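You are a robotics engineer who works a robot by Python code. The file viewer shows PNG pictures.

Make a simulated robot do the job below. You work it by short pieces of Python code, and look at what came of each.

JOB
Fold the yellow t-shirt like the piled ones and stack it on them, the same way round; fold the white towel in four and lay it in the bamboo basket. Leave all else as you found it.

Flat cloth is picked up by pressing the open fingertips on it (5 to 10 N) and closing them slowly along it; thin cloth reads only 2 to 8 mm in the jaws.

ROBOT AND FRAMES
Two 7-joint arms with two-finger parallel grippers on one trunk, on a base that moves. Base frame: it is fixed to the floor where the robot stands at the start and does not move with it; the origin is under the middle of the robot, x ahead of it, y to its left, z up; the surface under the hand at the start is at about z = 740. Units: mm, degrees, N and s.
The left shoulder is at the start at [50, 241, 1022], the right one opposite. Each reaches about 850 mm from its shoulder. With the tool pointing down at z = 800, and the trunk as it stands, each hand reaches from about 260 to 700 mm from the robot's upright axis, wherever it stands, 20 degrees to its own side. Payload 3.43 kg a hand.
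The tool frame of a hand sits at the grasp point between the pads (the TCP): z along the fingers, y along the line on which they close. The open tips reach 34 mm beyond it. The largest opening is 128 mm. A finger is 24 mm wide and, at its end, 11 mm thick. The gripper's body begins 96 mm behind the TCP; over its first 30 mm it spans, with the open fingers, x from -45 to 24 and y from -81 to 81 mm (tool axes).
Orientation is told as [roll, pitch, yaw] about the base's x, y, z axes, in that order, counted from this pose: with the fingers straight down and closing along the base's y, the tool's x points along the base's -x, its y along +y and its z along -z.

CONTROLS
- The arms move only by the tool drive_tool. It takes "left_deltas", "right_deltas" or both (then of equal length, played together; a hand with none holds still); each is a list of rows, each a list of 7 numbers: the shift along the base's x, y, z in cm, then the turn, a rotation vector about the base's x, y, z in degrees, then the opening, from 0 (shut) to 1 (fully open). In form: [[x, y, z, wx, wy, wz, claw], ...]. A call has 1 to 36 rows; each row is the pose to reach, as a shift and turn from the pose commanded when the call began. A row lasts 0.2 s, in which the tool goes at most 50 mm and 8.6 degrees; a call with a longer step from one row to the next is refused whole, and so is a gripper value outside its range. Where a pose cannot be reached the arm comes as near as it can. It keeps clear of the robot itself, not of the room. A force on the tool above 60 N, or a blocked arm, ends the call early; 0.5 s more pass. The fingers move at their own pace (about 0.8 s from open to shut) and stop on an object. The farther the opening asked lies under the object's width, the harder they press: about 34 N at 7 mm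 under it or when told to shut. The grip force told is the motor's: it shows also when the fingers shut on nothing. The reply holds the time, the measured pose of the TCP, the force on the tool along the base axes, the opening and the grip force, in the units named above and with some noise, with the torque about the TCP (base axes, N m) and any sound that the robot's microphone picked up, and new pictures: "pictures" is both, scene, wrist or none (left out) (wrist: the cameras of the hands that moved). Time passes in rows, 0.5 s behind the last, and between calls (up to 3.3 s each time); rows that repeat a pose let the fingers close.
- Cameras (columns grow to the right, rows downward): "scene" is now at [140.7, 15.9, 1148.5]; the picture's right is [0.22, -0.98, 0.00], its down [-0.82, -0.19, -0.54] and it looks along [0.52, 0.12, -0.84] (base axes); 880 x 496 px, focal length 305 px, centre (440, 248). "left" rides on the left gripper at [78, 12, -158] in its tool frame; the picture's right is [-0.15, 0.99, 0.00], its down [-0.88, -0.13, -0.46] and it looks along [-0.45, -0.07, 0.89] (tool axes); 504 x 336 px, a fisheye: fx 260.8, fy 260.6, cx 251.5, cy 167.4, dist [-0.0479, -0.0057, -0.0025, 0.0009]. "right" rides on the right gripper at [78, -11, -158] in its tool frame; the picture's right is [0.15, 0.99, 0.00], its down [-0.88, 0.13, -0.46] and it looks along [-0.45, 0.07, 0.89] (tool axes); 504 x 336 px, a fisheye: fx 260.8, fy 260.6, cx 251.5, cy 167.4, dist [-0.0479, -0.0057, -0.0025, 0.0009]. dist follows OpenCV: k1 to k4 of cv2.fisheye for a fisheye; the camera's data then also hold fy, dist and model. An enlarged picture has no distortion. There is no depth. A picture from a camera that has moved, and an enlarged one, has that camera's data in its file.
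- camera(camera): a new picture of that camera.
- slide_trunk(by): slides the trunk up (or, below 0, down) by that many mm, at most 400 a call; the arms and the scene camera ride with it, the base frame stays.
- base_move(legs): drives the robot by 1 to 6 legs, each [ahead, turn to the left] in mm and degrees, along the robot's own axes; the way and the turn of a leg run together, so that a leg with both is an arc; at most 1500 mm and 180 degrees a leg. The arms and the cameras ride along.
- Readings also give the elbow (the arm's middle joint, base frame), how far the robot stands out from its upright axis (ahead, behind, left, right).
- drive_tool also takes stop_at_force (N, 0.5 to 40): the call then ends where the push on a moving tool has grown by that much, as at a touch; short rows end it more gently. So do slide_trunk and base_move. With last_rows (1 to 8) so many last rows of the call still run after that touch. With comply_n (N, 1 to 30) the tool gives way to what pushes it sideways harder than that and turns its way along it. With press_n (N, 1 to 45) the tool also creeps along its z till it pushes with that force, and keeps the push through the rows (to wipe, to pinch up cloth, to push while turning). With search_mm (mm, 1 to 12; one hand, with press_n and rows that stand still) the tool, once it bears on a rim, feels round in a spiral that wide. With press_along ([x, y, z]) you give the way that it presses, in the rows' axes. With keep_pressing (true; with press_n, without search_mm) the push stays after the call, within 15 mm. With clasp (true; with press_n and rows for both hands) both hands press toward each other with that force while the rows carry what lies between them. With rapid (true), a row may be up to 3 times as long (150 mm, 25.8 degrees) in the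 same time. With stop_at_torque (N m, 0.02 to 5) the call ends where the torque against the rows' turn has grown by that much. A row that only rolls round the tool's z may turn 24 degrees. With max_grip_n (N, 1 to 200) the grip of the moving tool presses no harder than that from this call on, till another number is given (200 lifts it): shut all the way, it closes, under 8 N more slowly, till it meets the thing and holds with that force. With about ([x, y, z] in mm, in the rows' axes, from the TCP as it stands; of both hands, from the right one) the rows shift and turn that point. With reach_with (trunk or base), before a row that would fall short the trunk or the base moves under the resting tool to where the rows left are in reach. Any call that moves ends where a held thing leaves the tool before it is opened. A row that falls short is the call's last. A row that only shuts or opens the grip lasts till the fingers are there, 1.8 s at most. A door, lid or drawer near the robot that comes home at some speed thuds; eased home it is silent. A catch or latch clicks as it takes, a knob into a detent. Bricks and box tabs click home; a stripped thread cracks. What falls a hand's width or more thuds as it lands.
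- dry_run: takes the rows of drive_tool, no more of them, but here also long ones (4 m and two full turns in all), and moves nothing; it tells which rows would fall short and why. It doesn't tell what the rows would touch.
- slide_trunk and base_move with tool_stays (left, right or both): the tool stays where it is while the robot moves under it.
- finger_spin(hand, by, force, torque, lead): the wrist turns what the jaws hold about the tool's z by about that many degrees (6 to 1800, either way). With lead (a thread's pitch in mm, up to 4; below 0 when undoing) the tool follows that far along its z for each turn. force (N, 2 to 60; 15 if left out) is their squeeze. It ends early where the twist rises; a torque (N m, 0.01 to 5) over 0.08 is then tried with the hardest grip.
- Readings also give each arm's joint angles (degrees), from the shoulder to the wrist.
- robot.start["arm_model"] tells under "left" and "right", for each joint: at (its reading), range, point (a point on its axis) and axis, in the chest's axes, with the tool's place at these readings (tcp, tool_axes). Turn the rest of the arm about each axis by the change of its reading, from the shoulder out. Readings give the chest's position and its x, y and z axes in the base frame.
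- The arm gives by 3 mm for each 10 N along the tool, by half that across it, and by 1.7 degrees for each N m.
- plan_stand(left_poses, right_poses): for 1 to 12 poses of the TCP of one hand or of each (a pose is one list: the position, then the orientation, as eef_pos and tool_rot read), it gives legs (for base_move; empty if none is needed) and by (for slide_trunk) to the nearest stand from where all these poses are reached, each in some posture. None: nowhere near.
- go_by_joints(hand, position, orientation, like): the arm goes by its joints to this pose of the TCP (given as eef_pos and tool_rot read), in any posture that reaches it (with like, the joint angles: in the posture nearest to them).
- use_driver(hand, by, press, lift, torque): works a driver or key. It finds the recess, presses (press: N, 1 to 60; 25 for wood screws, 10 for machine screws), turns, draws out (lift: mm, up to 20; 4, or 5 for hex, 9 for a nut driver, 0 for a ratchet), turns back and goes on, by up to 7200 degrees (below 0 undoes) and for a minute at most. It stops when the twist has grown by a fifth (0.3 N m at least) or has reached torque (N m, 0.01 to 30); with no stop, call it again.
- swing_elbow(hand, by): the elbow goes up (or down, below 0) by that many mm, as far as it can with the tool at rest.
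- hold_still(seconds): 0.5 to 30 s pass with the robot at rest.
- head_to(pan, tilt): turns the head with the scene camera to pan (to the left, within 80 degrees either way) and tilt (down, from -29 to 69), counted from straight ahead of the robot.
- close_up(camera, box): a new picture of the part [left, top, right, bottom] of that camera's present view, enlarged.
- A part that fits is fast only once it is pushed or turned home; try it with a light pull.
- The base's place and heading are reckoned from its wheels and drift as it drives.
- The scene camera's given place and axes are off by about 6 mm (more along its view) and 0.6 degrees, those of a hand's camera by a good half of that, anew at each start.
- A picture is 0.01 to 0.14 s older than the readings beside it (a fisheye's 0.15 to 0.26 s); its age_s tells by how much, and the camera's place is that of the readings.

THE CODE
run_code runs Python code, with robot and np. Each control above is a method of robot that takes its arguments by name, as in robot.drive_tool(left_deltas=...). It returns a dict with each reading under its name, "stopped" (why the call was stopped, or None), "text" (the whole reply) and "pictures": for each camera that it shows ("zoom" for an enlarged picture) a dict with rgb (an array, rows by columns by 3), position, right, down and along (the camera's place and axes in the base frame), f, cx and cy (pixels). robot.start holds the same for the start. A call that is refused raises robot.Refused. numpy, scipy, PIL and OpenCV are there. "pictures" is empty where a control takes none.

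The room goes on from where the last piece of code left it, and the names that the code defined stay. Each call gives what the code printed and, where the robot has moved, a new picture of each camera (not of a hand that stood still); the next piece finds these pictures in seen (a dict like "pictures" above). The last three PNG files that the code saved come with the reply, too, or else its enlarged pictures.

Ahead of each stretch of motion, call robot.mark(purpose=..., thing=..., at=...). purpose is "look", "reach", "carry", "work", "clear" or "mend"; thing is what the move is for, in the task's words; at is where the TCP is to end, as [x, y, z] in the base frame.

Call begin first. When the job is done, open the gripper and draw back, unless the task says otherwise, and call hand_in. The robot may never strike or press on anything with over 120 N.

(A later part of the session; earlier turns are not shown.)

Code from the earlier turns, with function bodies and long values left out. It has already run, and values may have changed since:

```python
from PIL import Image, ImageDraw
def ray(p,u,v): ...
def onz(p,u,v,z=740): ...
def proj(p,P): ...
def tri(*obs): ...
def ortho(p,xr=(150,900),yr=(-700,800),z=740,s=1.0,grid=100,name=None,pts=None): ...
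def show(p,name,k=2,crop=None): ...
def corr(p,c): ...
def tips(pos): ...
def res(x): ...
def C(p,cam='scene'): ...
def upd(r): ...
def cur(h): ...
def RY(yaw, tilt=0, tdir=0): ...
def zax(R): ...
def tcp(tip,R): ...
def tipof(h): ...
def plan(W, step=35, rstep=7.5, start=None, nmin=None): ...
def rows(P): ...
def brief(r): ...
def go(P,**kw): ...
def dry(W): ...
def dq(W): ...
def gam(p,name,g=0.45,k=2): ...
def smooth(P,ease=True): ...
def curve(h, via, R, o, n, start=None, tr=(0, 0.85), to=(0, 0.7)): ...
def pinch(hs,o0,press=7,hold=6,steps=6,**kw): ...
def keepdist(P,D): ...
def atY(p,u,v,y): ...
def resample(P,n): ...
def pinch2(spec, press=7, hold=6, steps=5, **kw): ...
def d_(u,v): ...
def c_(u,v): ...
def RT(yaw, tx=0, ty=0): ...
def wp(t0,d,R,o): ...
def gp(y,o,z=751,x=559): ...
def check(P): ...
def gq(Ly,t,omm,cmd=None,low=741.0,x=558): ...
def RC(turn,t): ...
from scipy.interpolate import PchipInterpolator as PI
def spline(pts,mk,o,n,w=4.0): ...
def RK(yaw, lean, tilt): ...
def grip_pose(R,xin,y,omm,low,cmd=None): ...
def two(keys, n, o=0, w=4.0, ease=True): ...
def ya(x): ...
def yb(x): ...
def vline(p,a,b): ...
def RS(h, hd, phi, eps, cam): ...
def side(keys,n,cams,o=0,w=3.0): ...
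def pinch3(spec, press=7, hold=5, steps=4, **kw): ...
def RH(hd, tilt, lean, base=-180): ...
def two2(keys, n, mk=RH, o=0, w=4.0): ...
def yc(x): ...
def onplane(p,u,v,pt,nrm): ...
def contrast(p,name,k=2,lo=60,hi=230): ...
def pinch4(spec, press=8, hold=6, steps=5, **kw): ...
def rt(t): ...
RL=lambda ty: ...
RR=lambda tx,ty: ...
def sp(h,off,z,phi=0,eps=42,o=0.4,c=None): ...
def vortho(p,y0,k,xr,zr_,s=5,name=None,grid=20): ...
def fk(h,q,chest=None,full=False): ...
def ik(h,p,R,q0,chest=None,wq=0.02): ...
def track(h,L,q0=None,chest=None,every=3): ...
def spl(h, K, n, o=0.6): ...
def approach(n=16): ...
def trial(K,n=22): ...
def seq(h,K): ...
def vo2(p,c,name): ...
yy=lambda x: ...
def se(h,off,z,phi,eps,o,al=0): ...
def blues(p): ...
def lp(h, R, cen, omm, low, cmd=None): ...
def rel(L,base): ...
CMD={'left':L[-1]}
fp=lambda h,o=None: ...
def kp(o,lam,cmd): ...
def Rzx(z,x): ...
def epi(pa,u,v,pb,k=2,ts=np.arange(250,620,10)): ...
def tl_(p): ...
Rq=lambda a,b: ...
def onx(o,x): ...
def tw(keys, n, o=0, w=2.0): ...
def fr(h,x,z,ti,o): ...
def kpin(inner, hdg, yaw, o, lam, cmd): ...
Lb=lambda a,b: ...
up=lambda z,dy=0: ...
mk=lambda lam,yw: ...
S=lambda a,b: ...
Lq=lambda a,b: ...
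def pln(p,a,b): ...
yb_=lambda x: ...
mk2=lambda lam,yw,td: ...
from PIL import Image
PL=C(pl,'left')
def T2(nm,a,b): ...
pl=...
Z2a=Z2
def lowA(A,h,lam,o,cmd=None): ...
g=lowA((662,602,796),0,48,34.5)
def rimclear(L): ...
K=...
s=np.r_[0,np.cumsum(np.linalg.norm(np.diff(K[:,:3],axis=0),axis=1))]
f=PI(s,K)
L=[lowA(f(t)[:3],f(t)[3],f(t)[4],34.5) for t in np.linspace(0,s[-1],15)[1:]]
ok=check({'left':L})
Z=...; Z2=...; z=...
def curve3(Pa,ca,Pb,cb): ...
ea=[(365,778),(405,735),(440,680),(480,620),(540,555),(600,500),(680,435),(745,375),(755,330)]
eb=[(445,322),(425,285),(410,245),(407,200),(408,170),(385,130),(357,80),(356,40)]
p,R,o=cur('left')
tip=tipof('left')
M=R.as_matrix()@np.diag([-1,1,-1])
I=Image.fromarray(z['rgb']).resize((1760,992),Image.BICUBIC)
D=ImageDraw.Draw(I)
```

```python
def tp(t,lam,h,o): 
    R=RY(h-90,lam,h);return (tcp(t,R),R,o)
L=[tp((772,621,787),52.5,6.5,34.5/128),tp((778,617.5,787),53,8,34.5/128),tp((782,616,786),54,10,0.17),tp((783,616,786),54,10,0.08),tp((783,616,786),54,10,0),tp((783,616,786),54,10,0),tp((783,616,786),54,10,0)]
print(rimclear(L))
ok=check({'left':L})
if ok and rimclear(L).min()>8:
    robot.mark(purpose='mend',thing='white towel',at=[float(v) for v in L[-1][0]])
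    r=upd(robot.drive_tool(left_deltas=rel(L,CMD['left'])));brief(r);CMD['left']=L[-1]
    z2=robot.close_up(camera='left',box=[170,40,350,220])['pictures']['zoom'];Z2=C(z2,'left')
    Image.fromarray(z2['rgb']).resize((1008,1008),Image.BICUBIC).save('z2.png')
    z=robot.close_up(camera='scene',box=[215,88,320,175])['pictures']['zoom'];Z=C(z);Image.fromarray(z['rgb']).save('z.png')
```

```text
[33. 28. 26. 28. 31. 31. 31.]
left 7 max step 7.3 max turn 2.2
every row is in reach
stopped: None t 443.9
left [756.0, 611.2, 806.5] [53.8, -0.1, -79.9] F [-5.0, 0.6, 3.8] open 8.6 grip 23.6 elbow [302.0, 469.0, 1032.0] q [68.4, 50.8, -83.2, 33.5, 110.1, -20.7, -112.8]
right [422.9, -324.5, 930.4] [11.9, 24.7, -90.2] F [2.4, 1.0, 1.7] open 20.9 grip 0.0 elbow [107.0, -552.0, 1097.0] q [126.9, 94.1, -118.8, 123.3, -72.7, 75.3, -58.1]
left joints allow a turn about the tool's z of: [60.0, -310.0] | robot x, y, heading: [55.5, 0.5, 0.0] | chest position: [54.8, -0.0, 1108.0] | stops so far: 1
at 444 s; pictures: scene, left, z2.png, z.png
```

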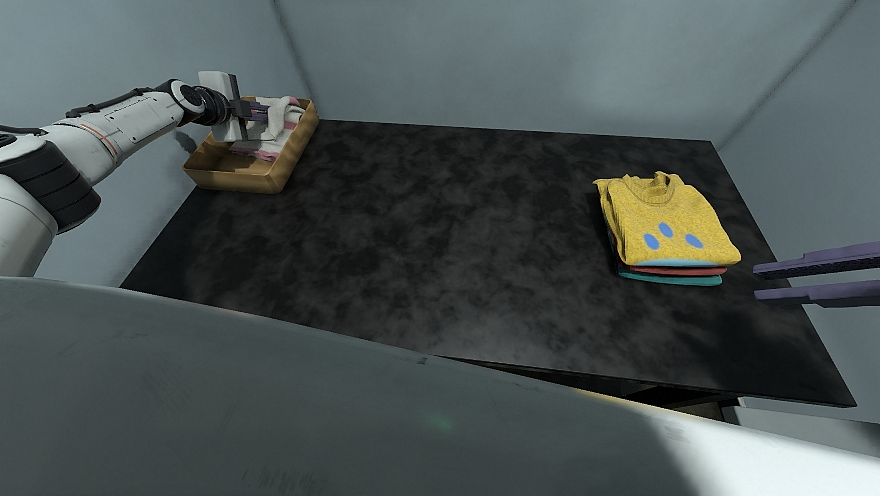

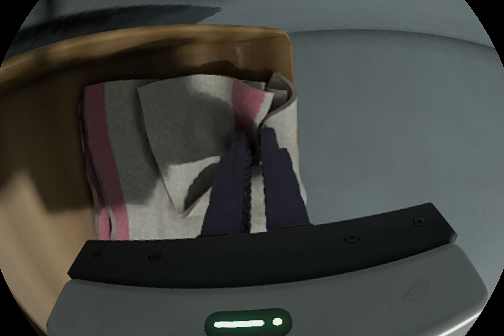

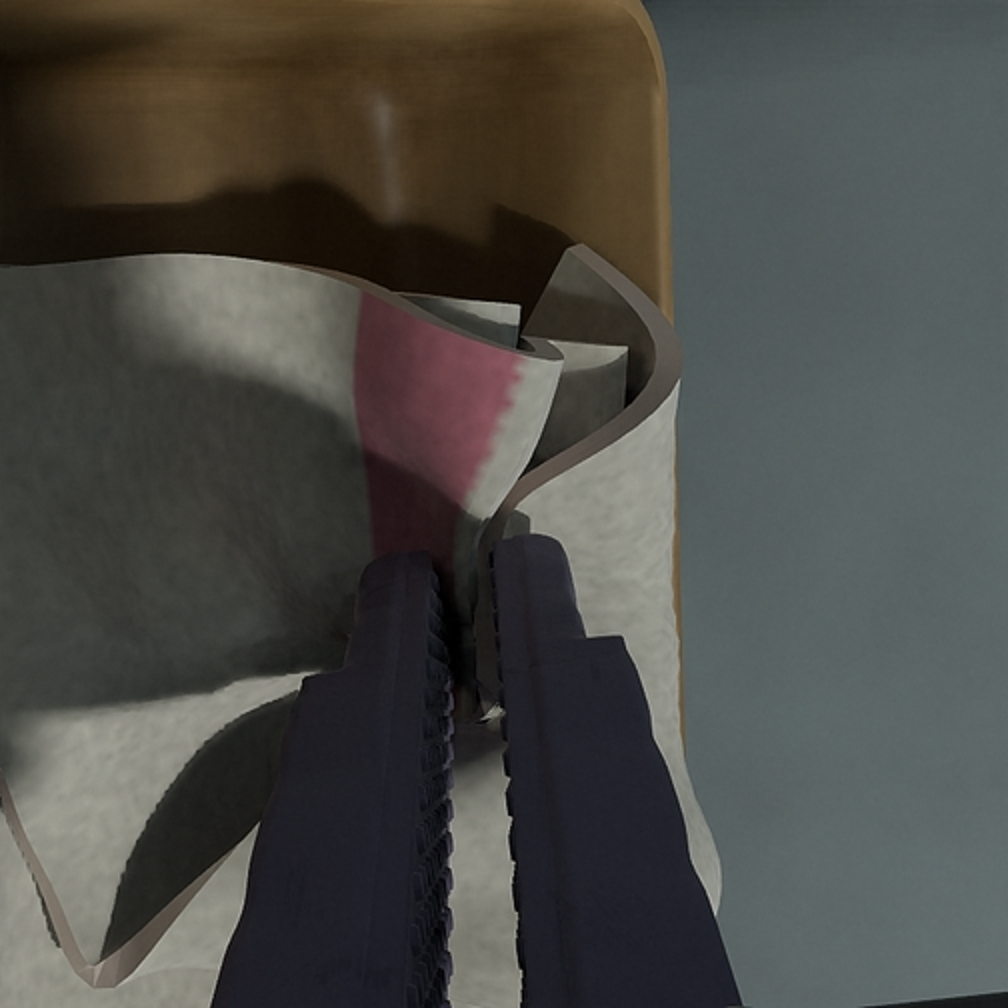

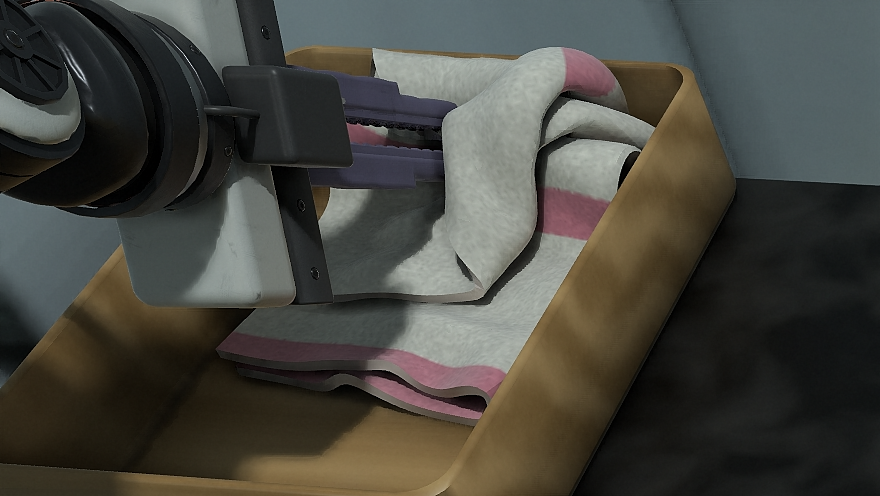

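```python
mk3=lambda lam,h:RY(h-90,lam,h)
keys=[((783,616,786),54,10),((773,615.5,775),51,9),((750,615,772),46,8),((725,613,770.5),40,7),((703,611,770),36,6)]
L=spline(keys,mk3,0,14)
print(rimclear(L))
ok=check({'left':L})
def look2():
    global Z,Z2,z,z2,PL
    z2=robot.close_up(camera='left',box=[130,20,370,240])['pictures']['zoom'];Z2=C(z2,'left')
    Image.fromarray(z2['rgb']).resize((1008,1008),Image.BICUBIC).save('z2.png')
    z=robot.close_up(camera='scene',box=[180,85,320,195])['pictures']['zoom'];Z=C(z);Image.fromarray(z['rgb']).resize((1760,992),Image.BICUBIC).save('z.png')
    PL=C(robot.camera(camera='left')['pictures']['left'],'left')
    ortho(PL,xr=(520,880),yr=(450,740),z=765,s=2.5,grid=50,name='o.png')
if ok and rimclear(L).min()>8:
    robot.mark(purpose='mend',thing='white towel',at=[float(v) for v in L[-1][0]])
    r=upd(robot.drive_tool(left_deltas=rel(L,CMD['left'])));brief(r);CMD['left']=L[-1]
    look2()
```

```text
[33. 37. 36. 35. 35. 34. 33. 32. 31. 29. 27. 27. 28. 29.]
left 14 max step 7.0 max turn 1.9
every row is in reach
stopped: None t 447.1
left [683.5, 608.6, 798.3] [36.3, 0.1, -83.9] F [-1.7, 1.0, 5.1] open 7.8 grip 19.9 elbow [268.0, 502.0, 1062.0] q [74.3, 60.7, -89.0, 46.7, 100.8, -39.7, -102.6]
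right [422.9, -324.5, 930.4] [11.9, 24.7, -90.2] F [2.4, 0.9, 1.7] open 20.9 grip 0.0 elbow [107.0, -552.0, 1097.0] q [126.9, 94.1, -118.8, 123.3, -72.7, 75.3, -58.1]
left joints allow a turn about the tool's z of: [70.0, -280.0] | robot x, y, heading: [55.5, 0.5, 0.0] | chest position: [54.8, -0.1, 1108.0] | stops so far: 1
at 447 s; pictures: scene, left, z2.png, z.png, o.png
```

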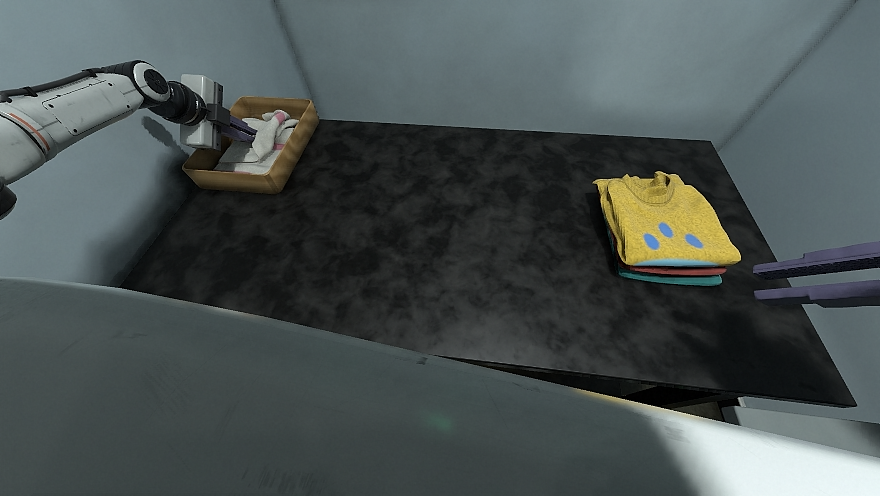

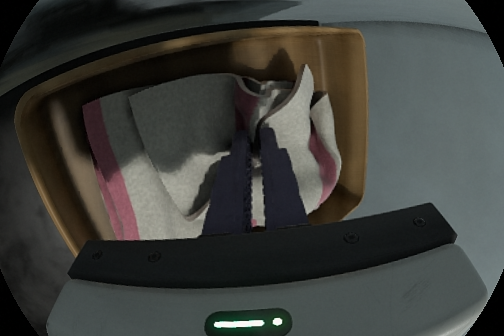

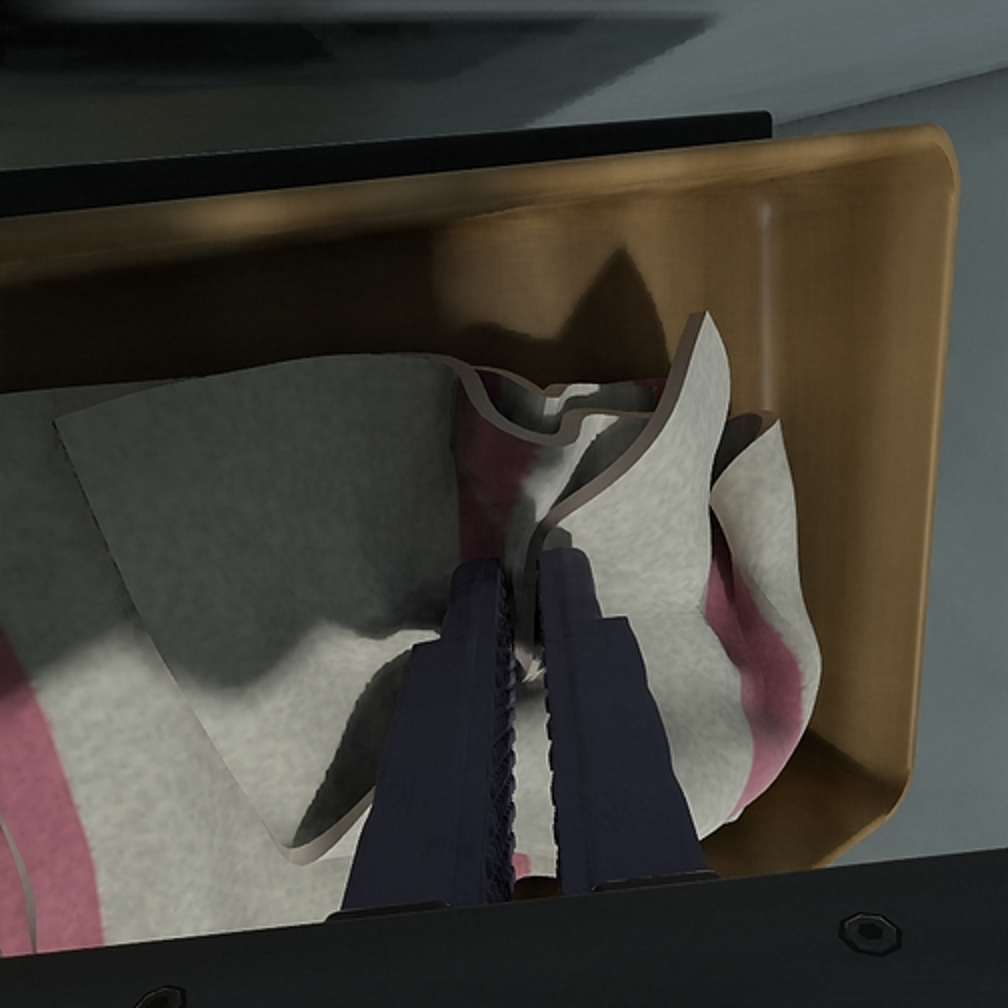

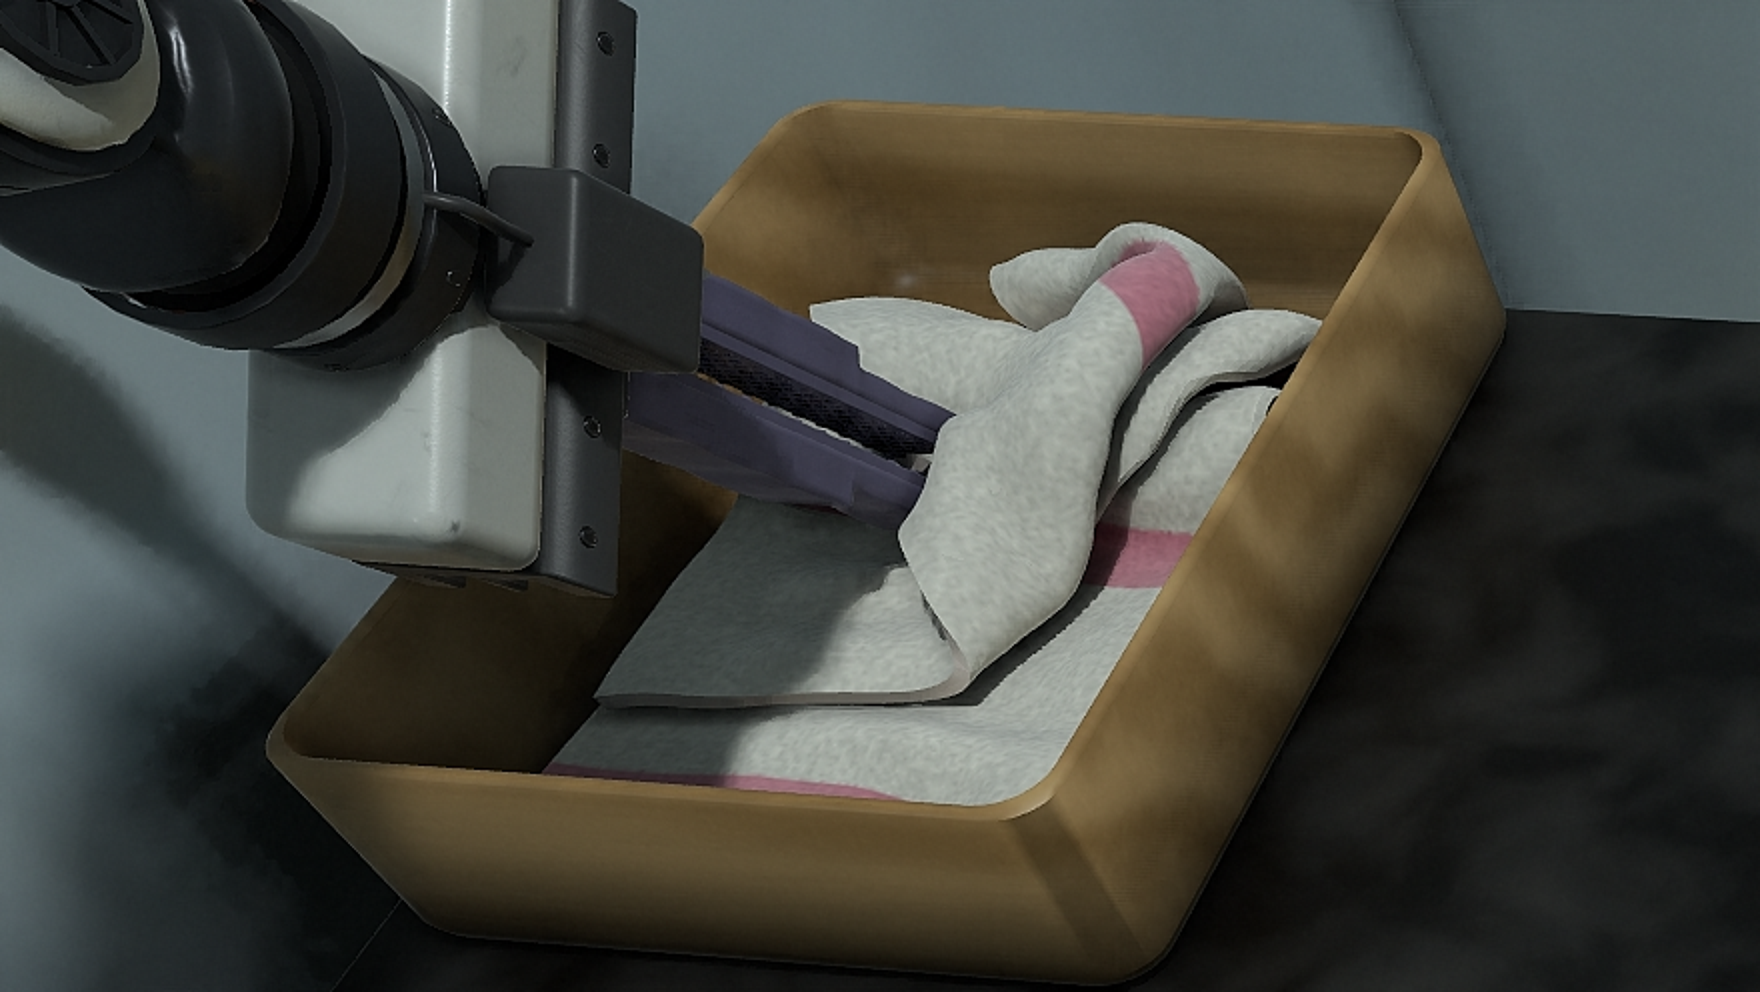

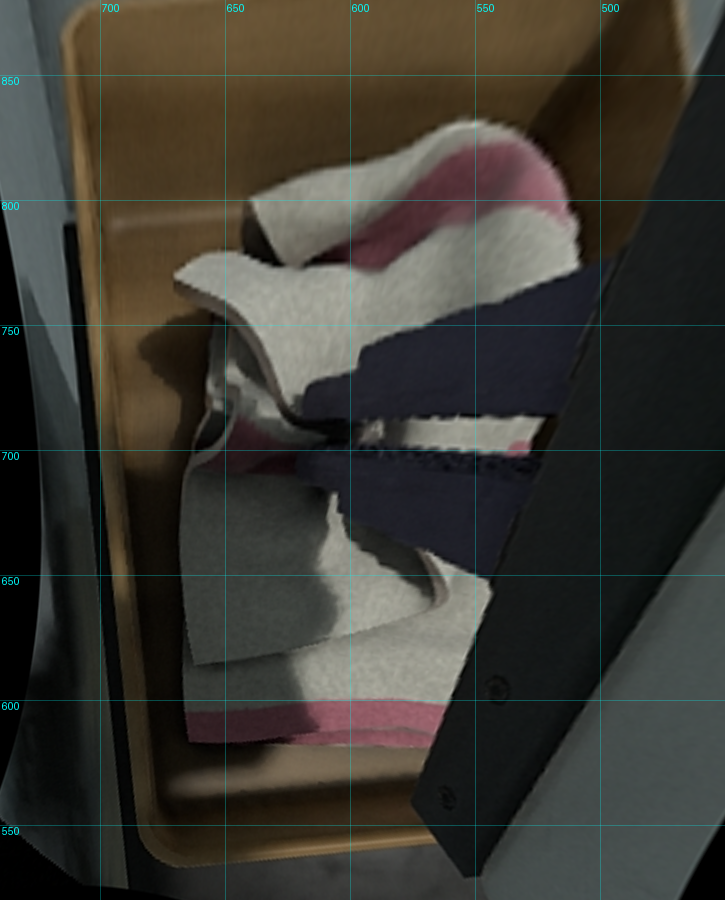

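```python
L=[tp((707,611.5,773),36,6,0.16),tp((710,612,776),36,6,0.28),tp((709,612,779),37,6,0.3),tp((705,612,786),38,6,0.3),tp((700,612,794),39,6,0.3),tp((697,612,799),40,6,0.3)]
print(rimclear(L))
ok=check({'left':L})
if ok and rimclear(L).min()>8:
    robot.mark(purpose='mend',thing='white towel',at=[float(v) for v in L[-1][0]])
    r=upd(robot.drive_tool(left_deltas=rel(L,CMD['left'])));brief(r);CMD['left']=L[-1]
    look2()
```

```text
[33. 36. 36. 40. 45. 48.]
left 6 max step 9.4 max turn 1.0
every row is in reach
stopped: None t 448.7
left [675.0, 609.6, 824.9] [39.8, 0.1, -83.8] F [-3.3, 2.0, 0.3] open 38.8 grip 0.0 elbow [243.0, 518.0, 1078.0] q [78.4, 66.7, -93.4, 56.2, 99.0, -36.2, -97.7]
right [423.0, -324.4, 930.4] [11.8, 24.7, -90.2] F [2.3, 0.8, 1.8] open 20.9 grip 0.1 elbow [107.0, -552.0, 1097.0] q [126.9, 94.1, -118.7, 123.3, -72.7, 75.3, -58.1]
left joints allow a turn about the tool's z of: [70.0, -270.0] | robot x, y, heading: [55.5, 0.5, 0.0] | chest position: [55.0, 0.1, 1107.7] | stops so far: 1
at 449 s; pictures: scene, left, z2.png, z.png, o.png
```

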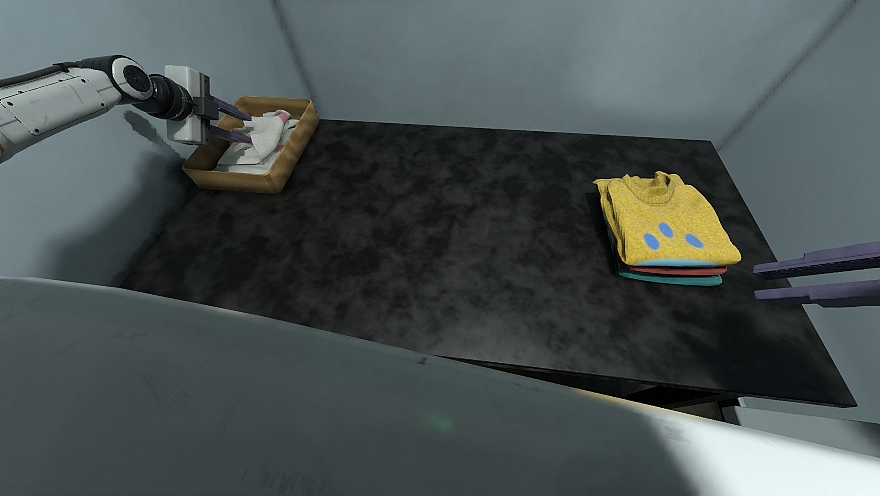

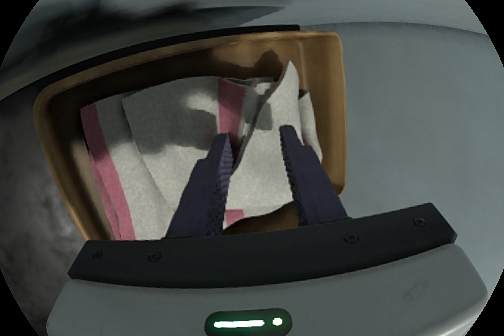

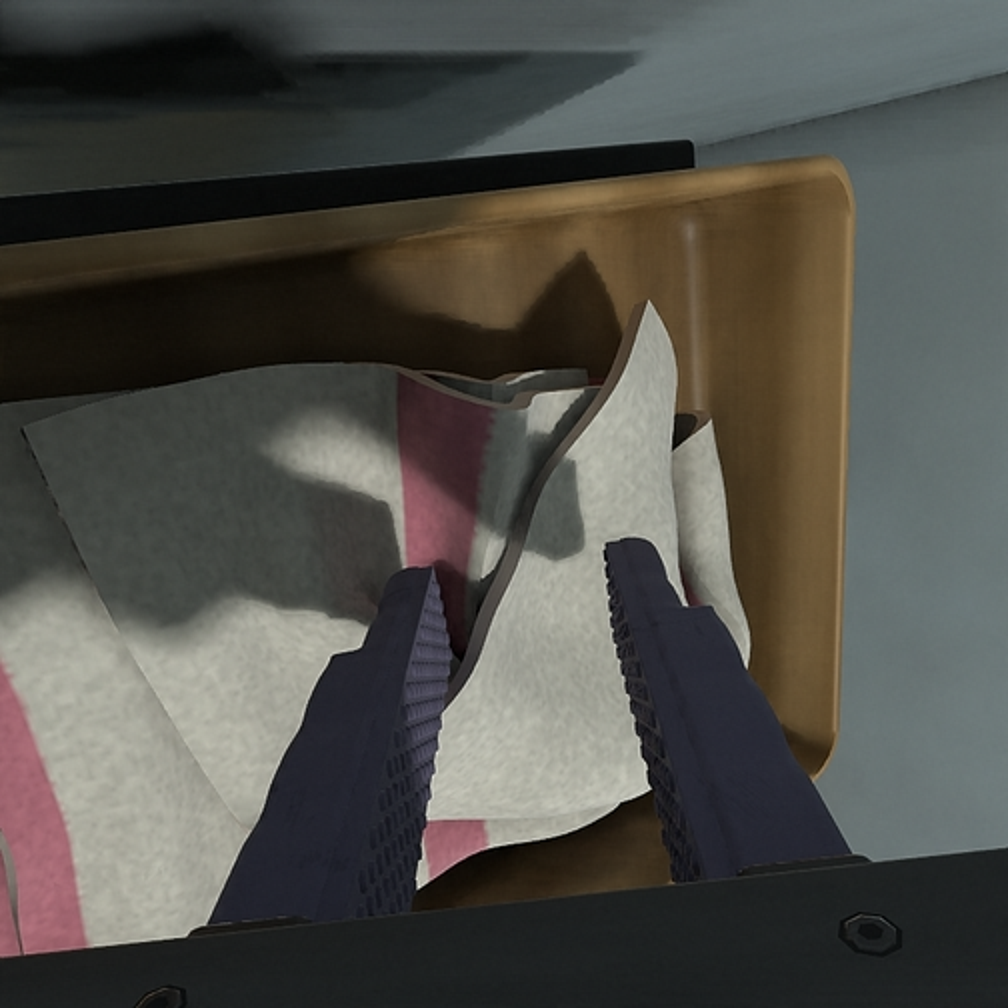

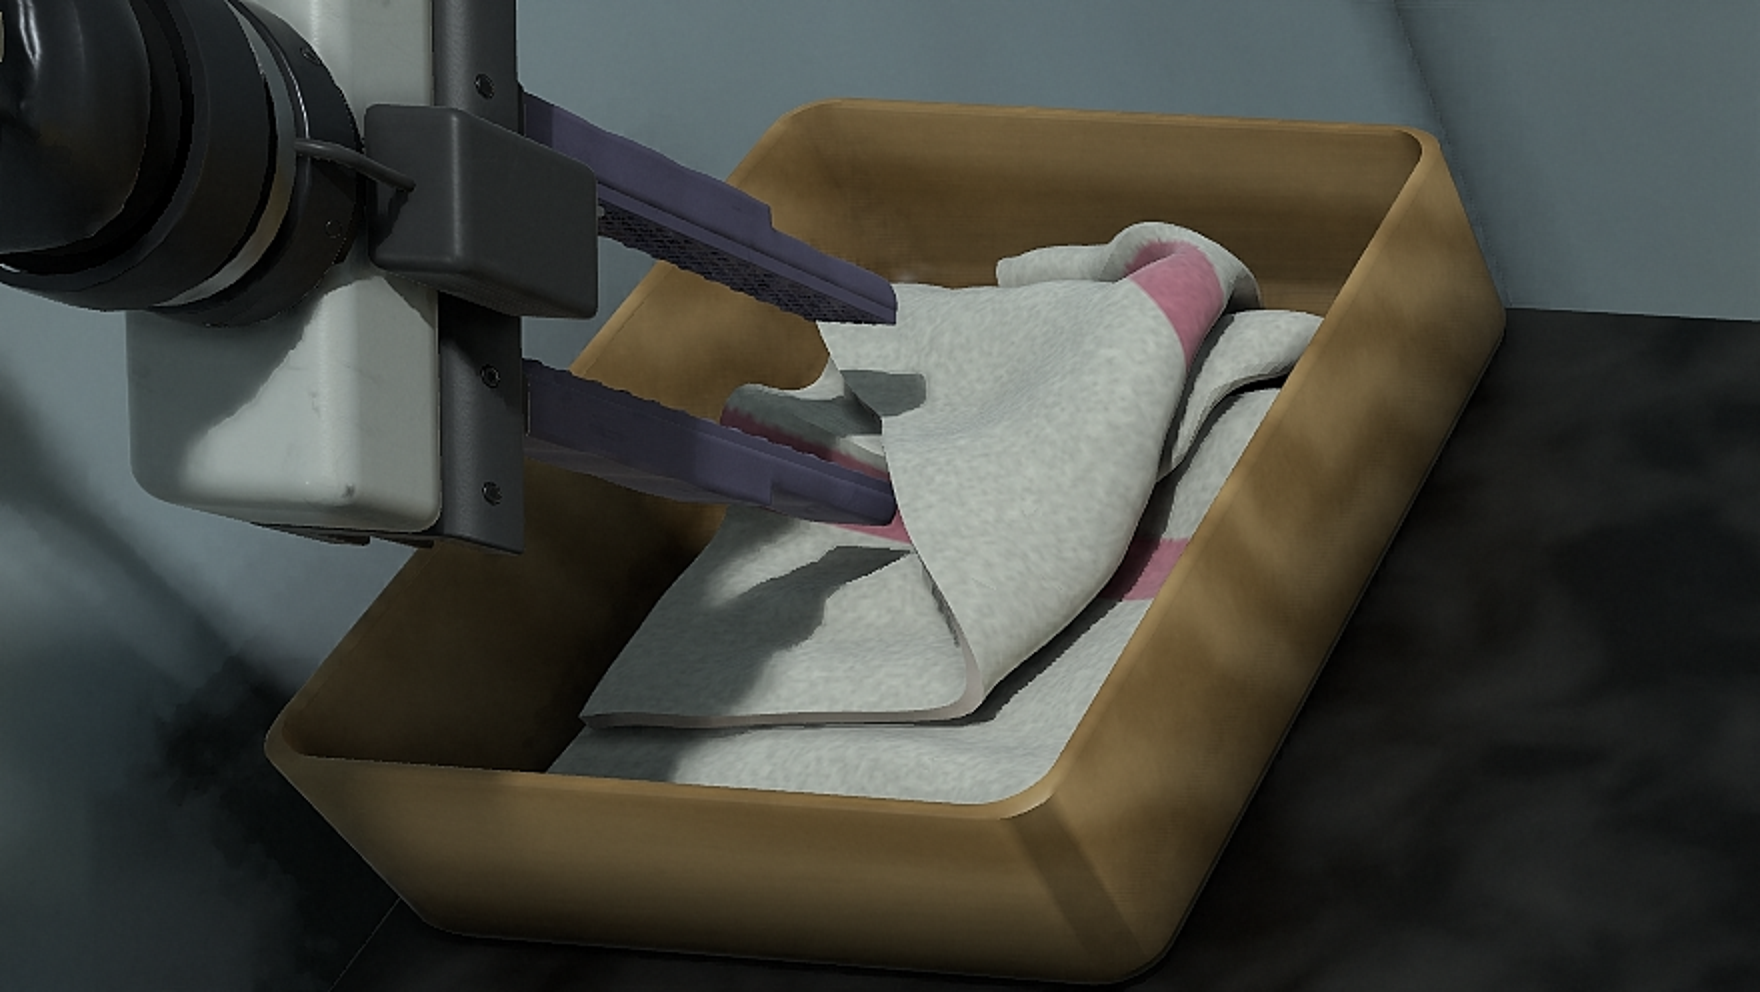

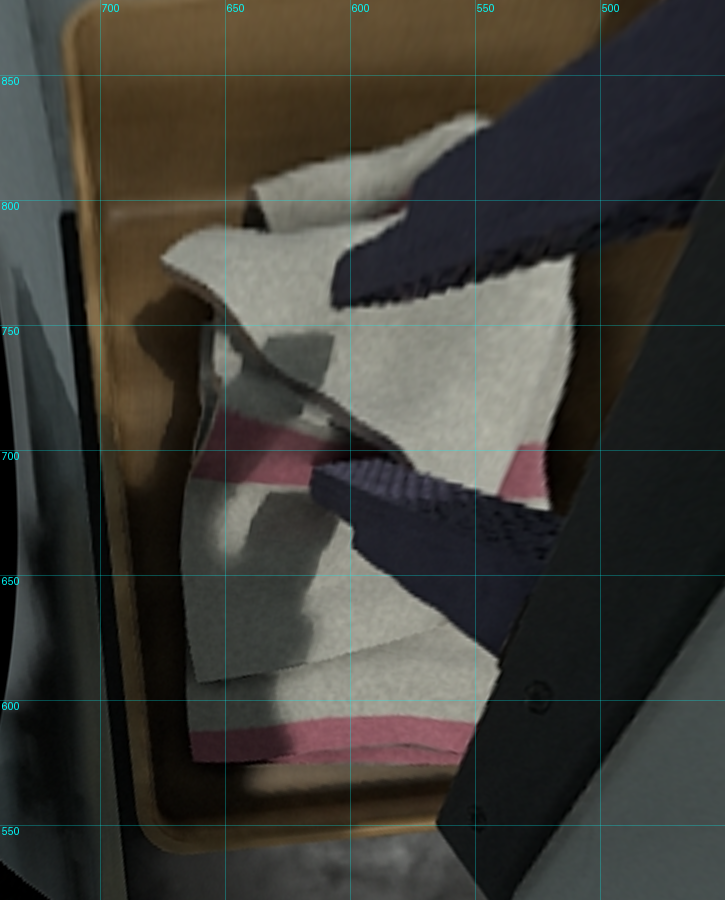

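```python
ea=[(447,708),(465,680),(482,630),(510,560),(535,500),(575,440),(612,395),(632,340),(648,300)]
eb=[(980,680),(950,610),(915,550),(893,485),(882,420),(842,380),(818,325),(810,300)]
for q,e,b in curve3(Z2,[(u/2,v/2) for u,v in ea],Z,[(u/2,v/2) for u,v in eb]): print(q,e,b*2)
def T2(nm,a,b): print(nm,tri((Z,a[0]/2,a[1]/2),(Z2,b[0]/2,b[1]/2)))
T2('L3 stripe far-left',(722,408),(492,408))
T2('L3 ridge left',(745,385),(520,405))
T2('L3 left behind ridge',(825,370),(590,388))
T2('L3 corner',(582,715),(22,430))
T2('L4 F2 left top',(998,260),(710,420))
print('ridge mid',curve3(Z2,[(505/2,520/2),(470/2,560/2),(480/2,490/2)],Z,[(722/2,408/2),(800/2,437/2),(885/2,468/2)]))
```

```text
[674.7 589.2 794.7] 0.0 [890. 468.]
[681.1 594.2 793.9] 0.1 [888. 454.]
[690.5 603.3 789.5] 0.1 [886. 440.]
[704.7 616.9 784.5] 0.0 [880. 418.]
[713.5 630.7 785.1] 0.0 [850. 388.]
[726.  643.9 787.1] 0.1 [828. 348.]
[737.  653.6 789.5] 0.0 [814. 310.]
[749.3 665.9 783.9] 0.8 [810. 300.]
[758.7 675.3 778.5] 2.6 [810. 300.]
L3 stripe far-left (array([696.5, 655.2, 789.6]), [1.5, 1.5])
L3 ridge left (array([705.9, 654.7, 789.2]), [0.9, 0.9])
L3 left behind ridge (array([734.5, 655.5, 777.8]), [4.5, 4.5])
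L3 corner (array([608.1, 659.7, 759.1]), [0.1, 0.1])
L4 F2 left top (array([793.3, 639.9, 772.7]), [2.6, 2.6])
ridge mid [(array([682.3, 634.7, 805.6]), np.float64(4.1), array([361., 204.])), (array([674.2, 628. , 808.7]), np.float64(0.8), array([361., 204.])), (array([684. , 639.9, 800.2]), np.float64(1.1), array([361., 204.]))]
at 449 s; pictures: none, as the robot has not moved
```

```python
g=lowA((640,590,795),-3,46,38.8)
L=curve('left',[CMD['left'][0]+np.array([-25,-3,10]),g[0]],g[1],g[2],6,start=CMD['left'])
print(rimclear(L))
ok=check({'left':L})
if ok and rimclear(L).min()>8:
    robot.mark(purpose='mend',thing='white towel',at=[float(v) for v in L[-1][0]])
    r=upd(robot.drive_tool(left_deltas=rel(L,CMD['left'])));brief(r);CMD['left']=L[-1]
    look2()
```

```text
[48. 49. 44. 39. 32. 28.]
left 6 max step 10.3 max turn 2.4
every row is in reach
stopped: None t 450.4
left [628.6, 590.3, 832.6] [46.0, 0.1, -93.1] F [-2.1, 3.1, 2.1] open 38.8 grip 0.0 elbow [177.1, 542.0, 1084.0] q [72.0, 79.5, -89.3, 72.4, 108.1, -28.2, -111.7]
right [423.0, -324.4, 930.4] [11.8, 24.7, -90.2] F [2.7, 1.0, 1.8] open 20.9 grip 0.1 elbow [107.0, -552.0, 1097.0] q [126.9, 94.1, -118.7, 123.3, -72.7, 75.3, -58.1]
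left joints allow a turn about the tool's z of: [60.0, -300.0] | robot x, y, heading: [55.5, 0.5, 0.0] | chest position: [55.0, 0.1, 1107.7] | stops so far: 1
at 450 s; pictures: scene, left, z2.png, z.png, o.png
```

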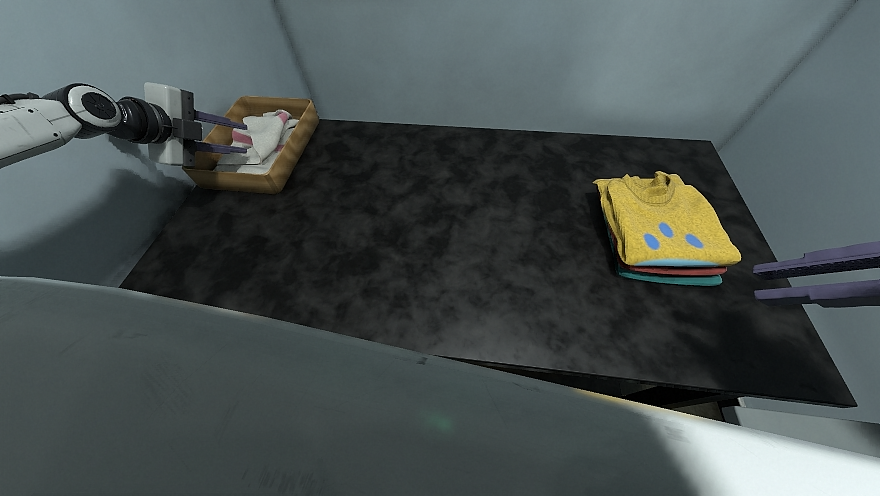

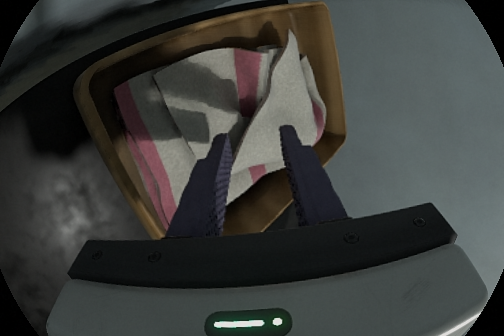

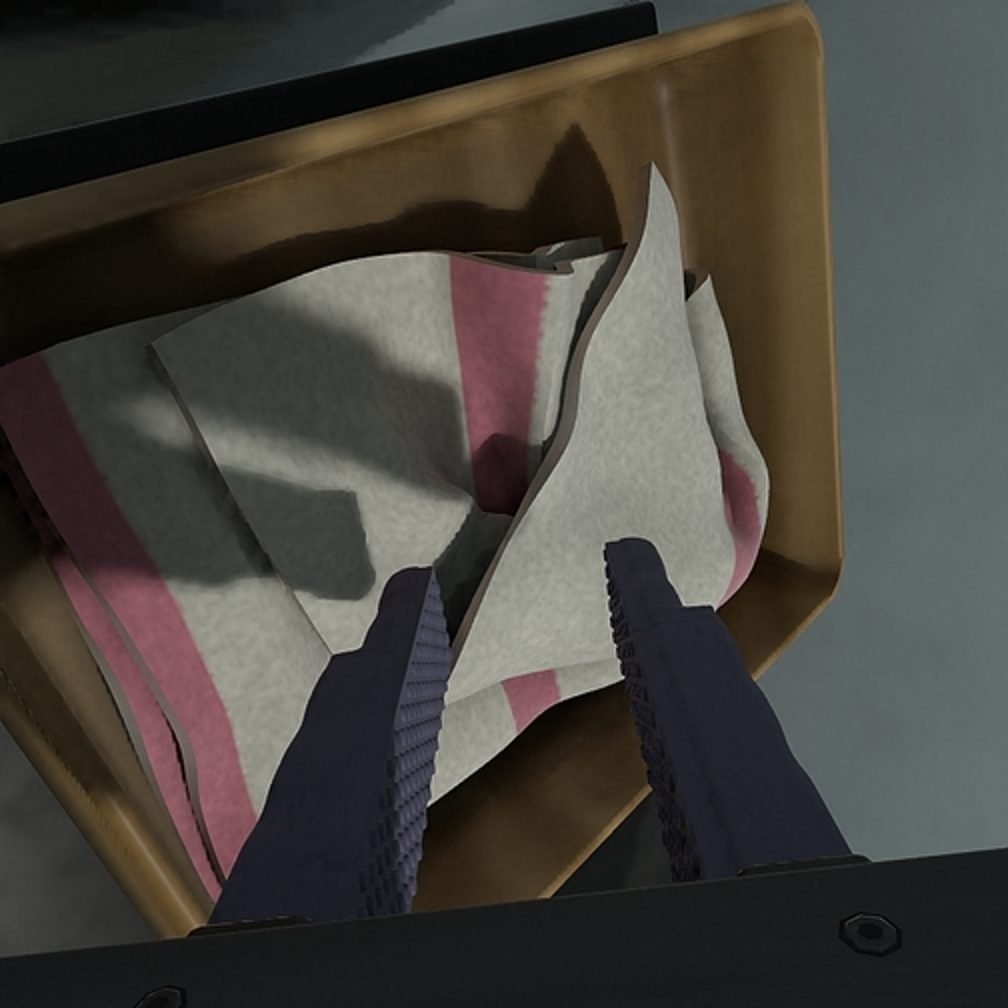

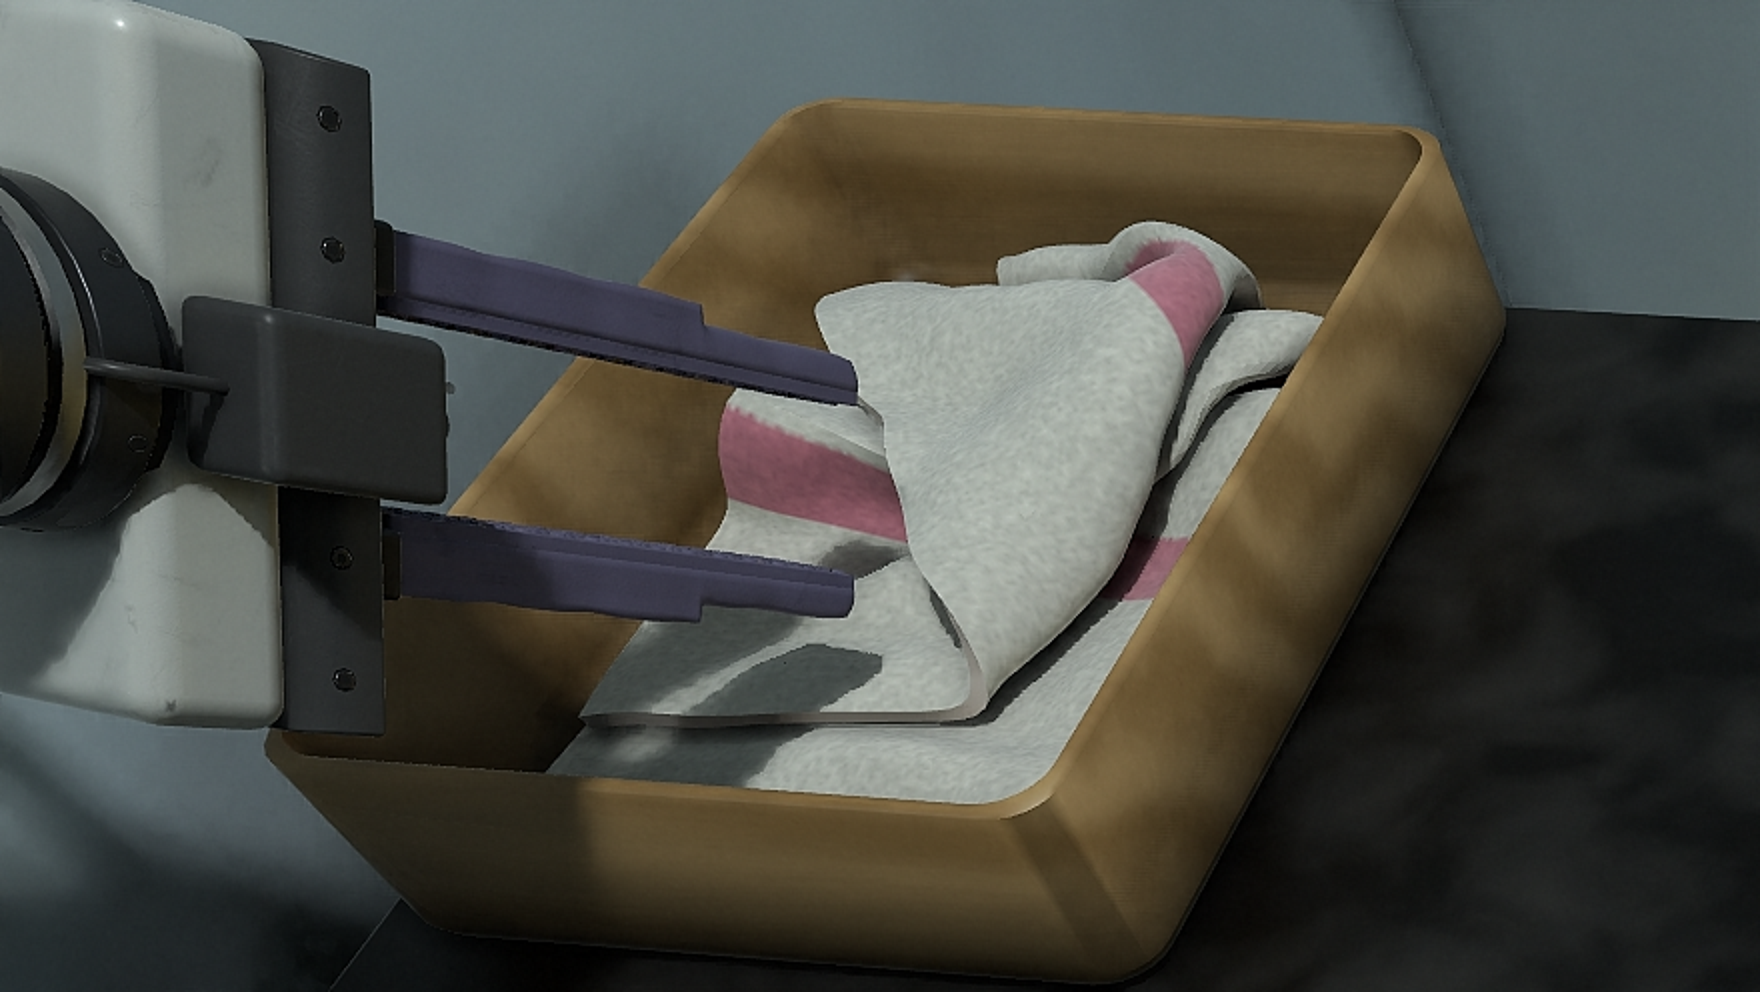

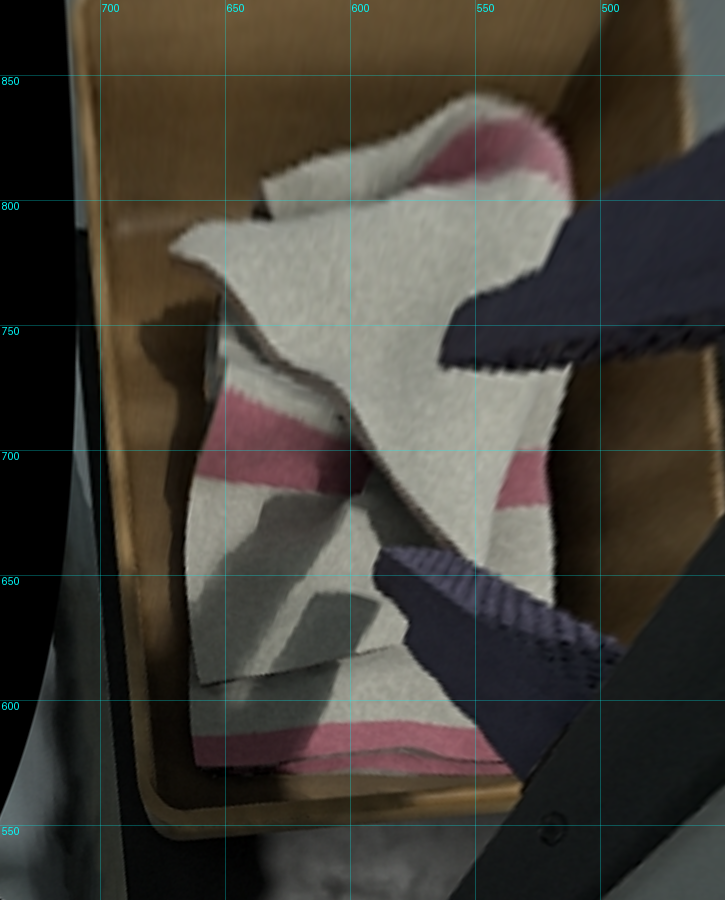

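```python
ea=[(453,660),(468,620),(485,580),(505,540),(525,505),(550,460),(570,420),(580,370),(600,320),(630,260)]
eb=[(975,700),(975,670),(950,610),(915,555),(893,485),(882,420),(842,375),(820,320),(815,303)]
for q,e,b in curve3(Z2,[(u/2,v/2) for u,v in ea],Z,[(u/2,v/2) for u,v in eb]): print(q,e,b*2)
print('stripe near edge')
for q,e,b in curve3(Z2,[(u/2,v/2) for u,v in [(451,260),(460,380),(468,450),(476,505)]],Z,[(u/2,v/2) for u,v in [(728,500),(800,517),(905,542),(990,562)]]): print(q,e,b*2)
print('stripe far edge')
for q,e,b in curve3(Z2,[(u/2,v/2) for u,v in [(549,278),(538,380),(530,440),(527,480)]],Z,[(u/2,v/2) for u,v in [(730,405),(800,433),(890,475),(980,510)]]): print(q,e,b*2)
T2('finger shadow corner L',(820,645),(355,492));T2('finger shadow corner R',(882,657),(372,585));T2('ridge',(895,560),(465,500))
T2('L3 end mid',(800,715),(285,590))
```

```text
[648.3 567.8 781.8] 0.0 [936. 588.]
[655.7 576.5 782.6] 0.1 [920. 562.]
[664.3 584.5 783. ] 0.0 [908. 536.]
[673.6 592.4 783.7] 0.0 [900. 506.]
[682.2 599.2 784.8] 0.0 [892. 478.]
[694.  607.8 785.4] 0.0 [886. 444.]
[703.7 615.8 786. ] 0.0 [878. 414.]
[711.9 627.1 784.9] 0.0 [858. 394.]
[720.8 638.  786.7] 0.0 [838. 364.]
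[734.4 650.4 788.5] 0.0 [820. 322.]
stripe near edge
[685.5 660.6 768.4] 1.9 [728. 500.]
[666.1 636.3 786. ] 1.1 [728. 500.]
[655.8 623.1 795.7] 0.9 [728. 500.]
[648.2 613.2 803.1] 1.0 [728. 500.]
stripe far edge
[696.6 652.5 790.7] 1.4 [730. 404.]
[688.4 630.5 791.2] 0.0 [784. 426.]
[687.3 615.4 785.9] 0.0 [846. 454.]
[684.9 605.2 784.6] 0.0 [878. 470.]
finger shadow corner L (array([646. , 613.5, 759.3]), [1.3, 1.3])
finger shadow corner R (array([641. , 589.9, 763.1]), [1.0, 1.0])
ridge (array([672.8, 602.2, 768.3]), [2.2, 2.2])
L3 end mid (array([617.2, 599.2, 762.7]), [0.7, 0.7])
at 450 s; pictures: none, as the robot has not moved
```

```python
K=np.array([[640,590,795,-3,46],[647,589,779,-6,43],[657,587,772.5,-8,42],[668,584,772,-8,43],[679,581,773,-8,45]],float)
s=np.r_[0,np.cumsum(np.linalg.norm(np.diff(K[:,:3],axis=0),axis=1))];f=PI(s,K)
L=[lowA(f(t)[:3],f(t)[3],f(t)[4],38.8) for t in np.linspace(0,s[-1],9)[1:]]
L+= [lowA((681,580.5,775),-8,45,38.8,26),lowA((682,580,777),-8,45,30,16),lowA((683,580,779),-8,45,20,6),lowA((684,580,781),-8,45,11,0),lowA((684,580,782),-8,45,5,0),lowA((684,580,782),-8,45,4,0),lowA((684,580,782),-8,45,4,0)]
print(rimclear(L));print([ (q[0]+q[1].apply([-78,12,158])).round() for q in L[:9:2]])
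ok=check({'left':L})
if ok and rimclear(L).min()>8:
    robot.mark(purpose='mend',thing='white towel',at=[float(v) for v in L[-1][0]])
    r=upd(robot.drive_tool(left_deltas=rel(L,CMD['left'])));brief(r);CMD['left']=L[-1]
    look2()
```

```text
[26. 25. 24. 26. 29. 29. 26. 22. 24. 23. 22. 22. 21. 21. 21.]
[array([535., 676., 947.]), array([550., 678., 940.]), array([566., 678., 936.]), array([575., 675., 933.]), array([579., 674., 933.])]
left 15 max step 7.4 max turn 1.7
every row is in reach
stopped: None t 453.4
left [662.1, 583.2, 807.6] [44.9, 0.0, -98.1] F [-3.8, 2.3, 1.9] open 2.7 grip 34.2 elbow [221.0, 526.0, 1062.0] q [67.3, 70.0, -83.8, 58.2, 118.4, -33.0, -127.9]
right [423.1, -324.4, 930.4] [11.8, 24.7, -90.2] F [2.6, 1.4, 1.8] open 20.9 grip 0.1 elbow [107.0, -552.0, 1097.0] q [126.9, 94.1, -118.7, 123.3, -72.7, 75.3, -58.1]
left joints allow a turn about the tool's z of: [40.0, -320.0] | robot x, y, heading: [55.5, 0.5, 0.0] | chest position: [55.0, 0.1, 1107.7] | stops so far: 1
at 453 s; pictures: scene, left, z2.png, z.png, o.png
```

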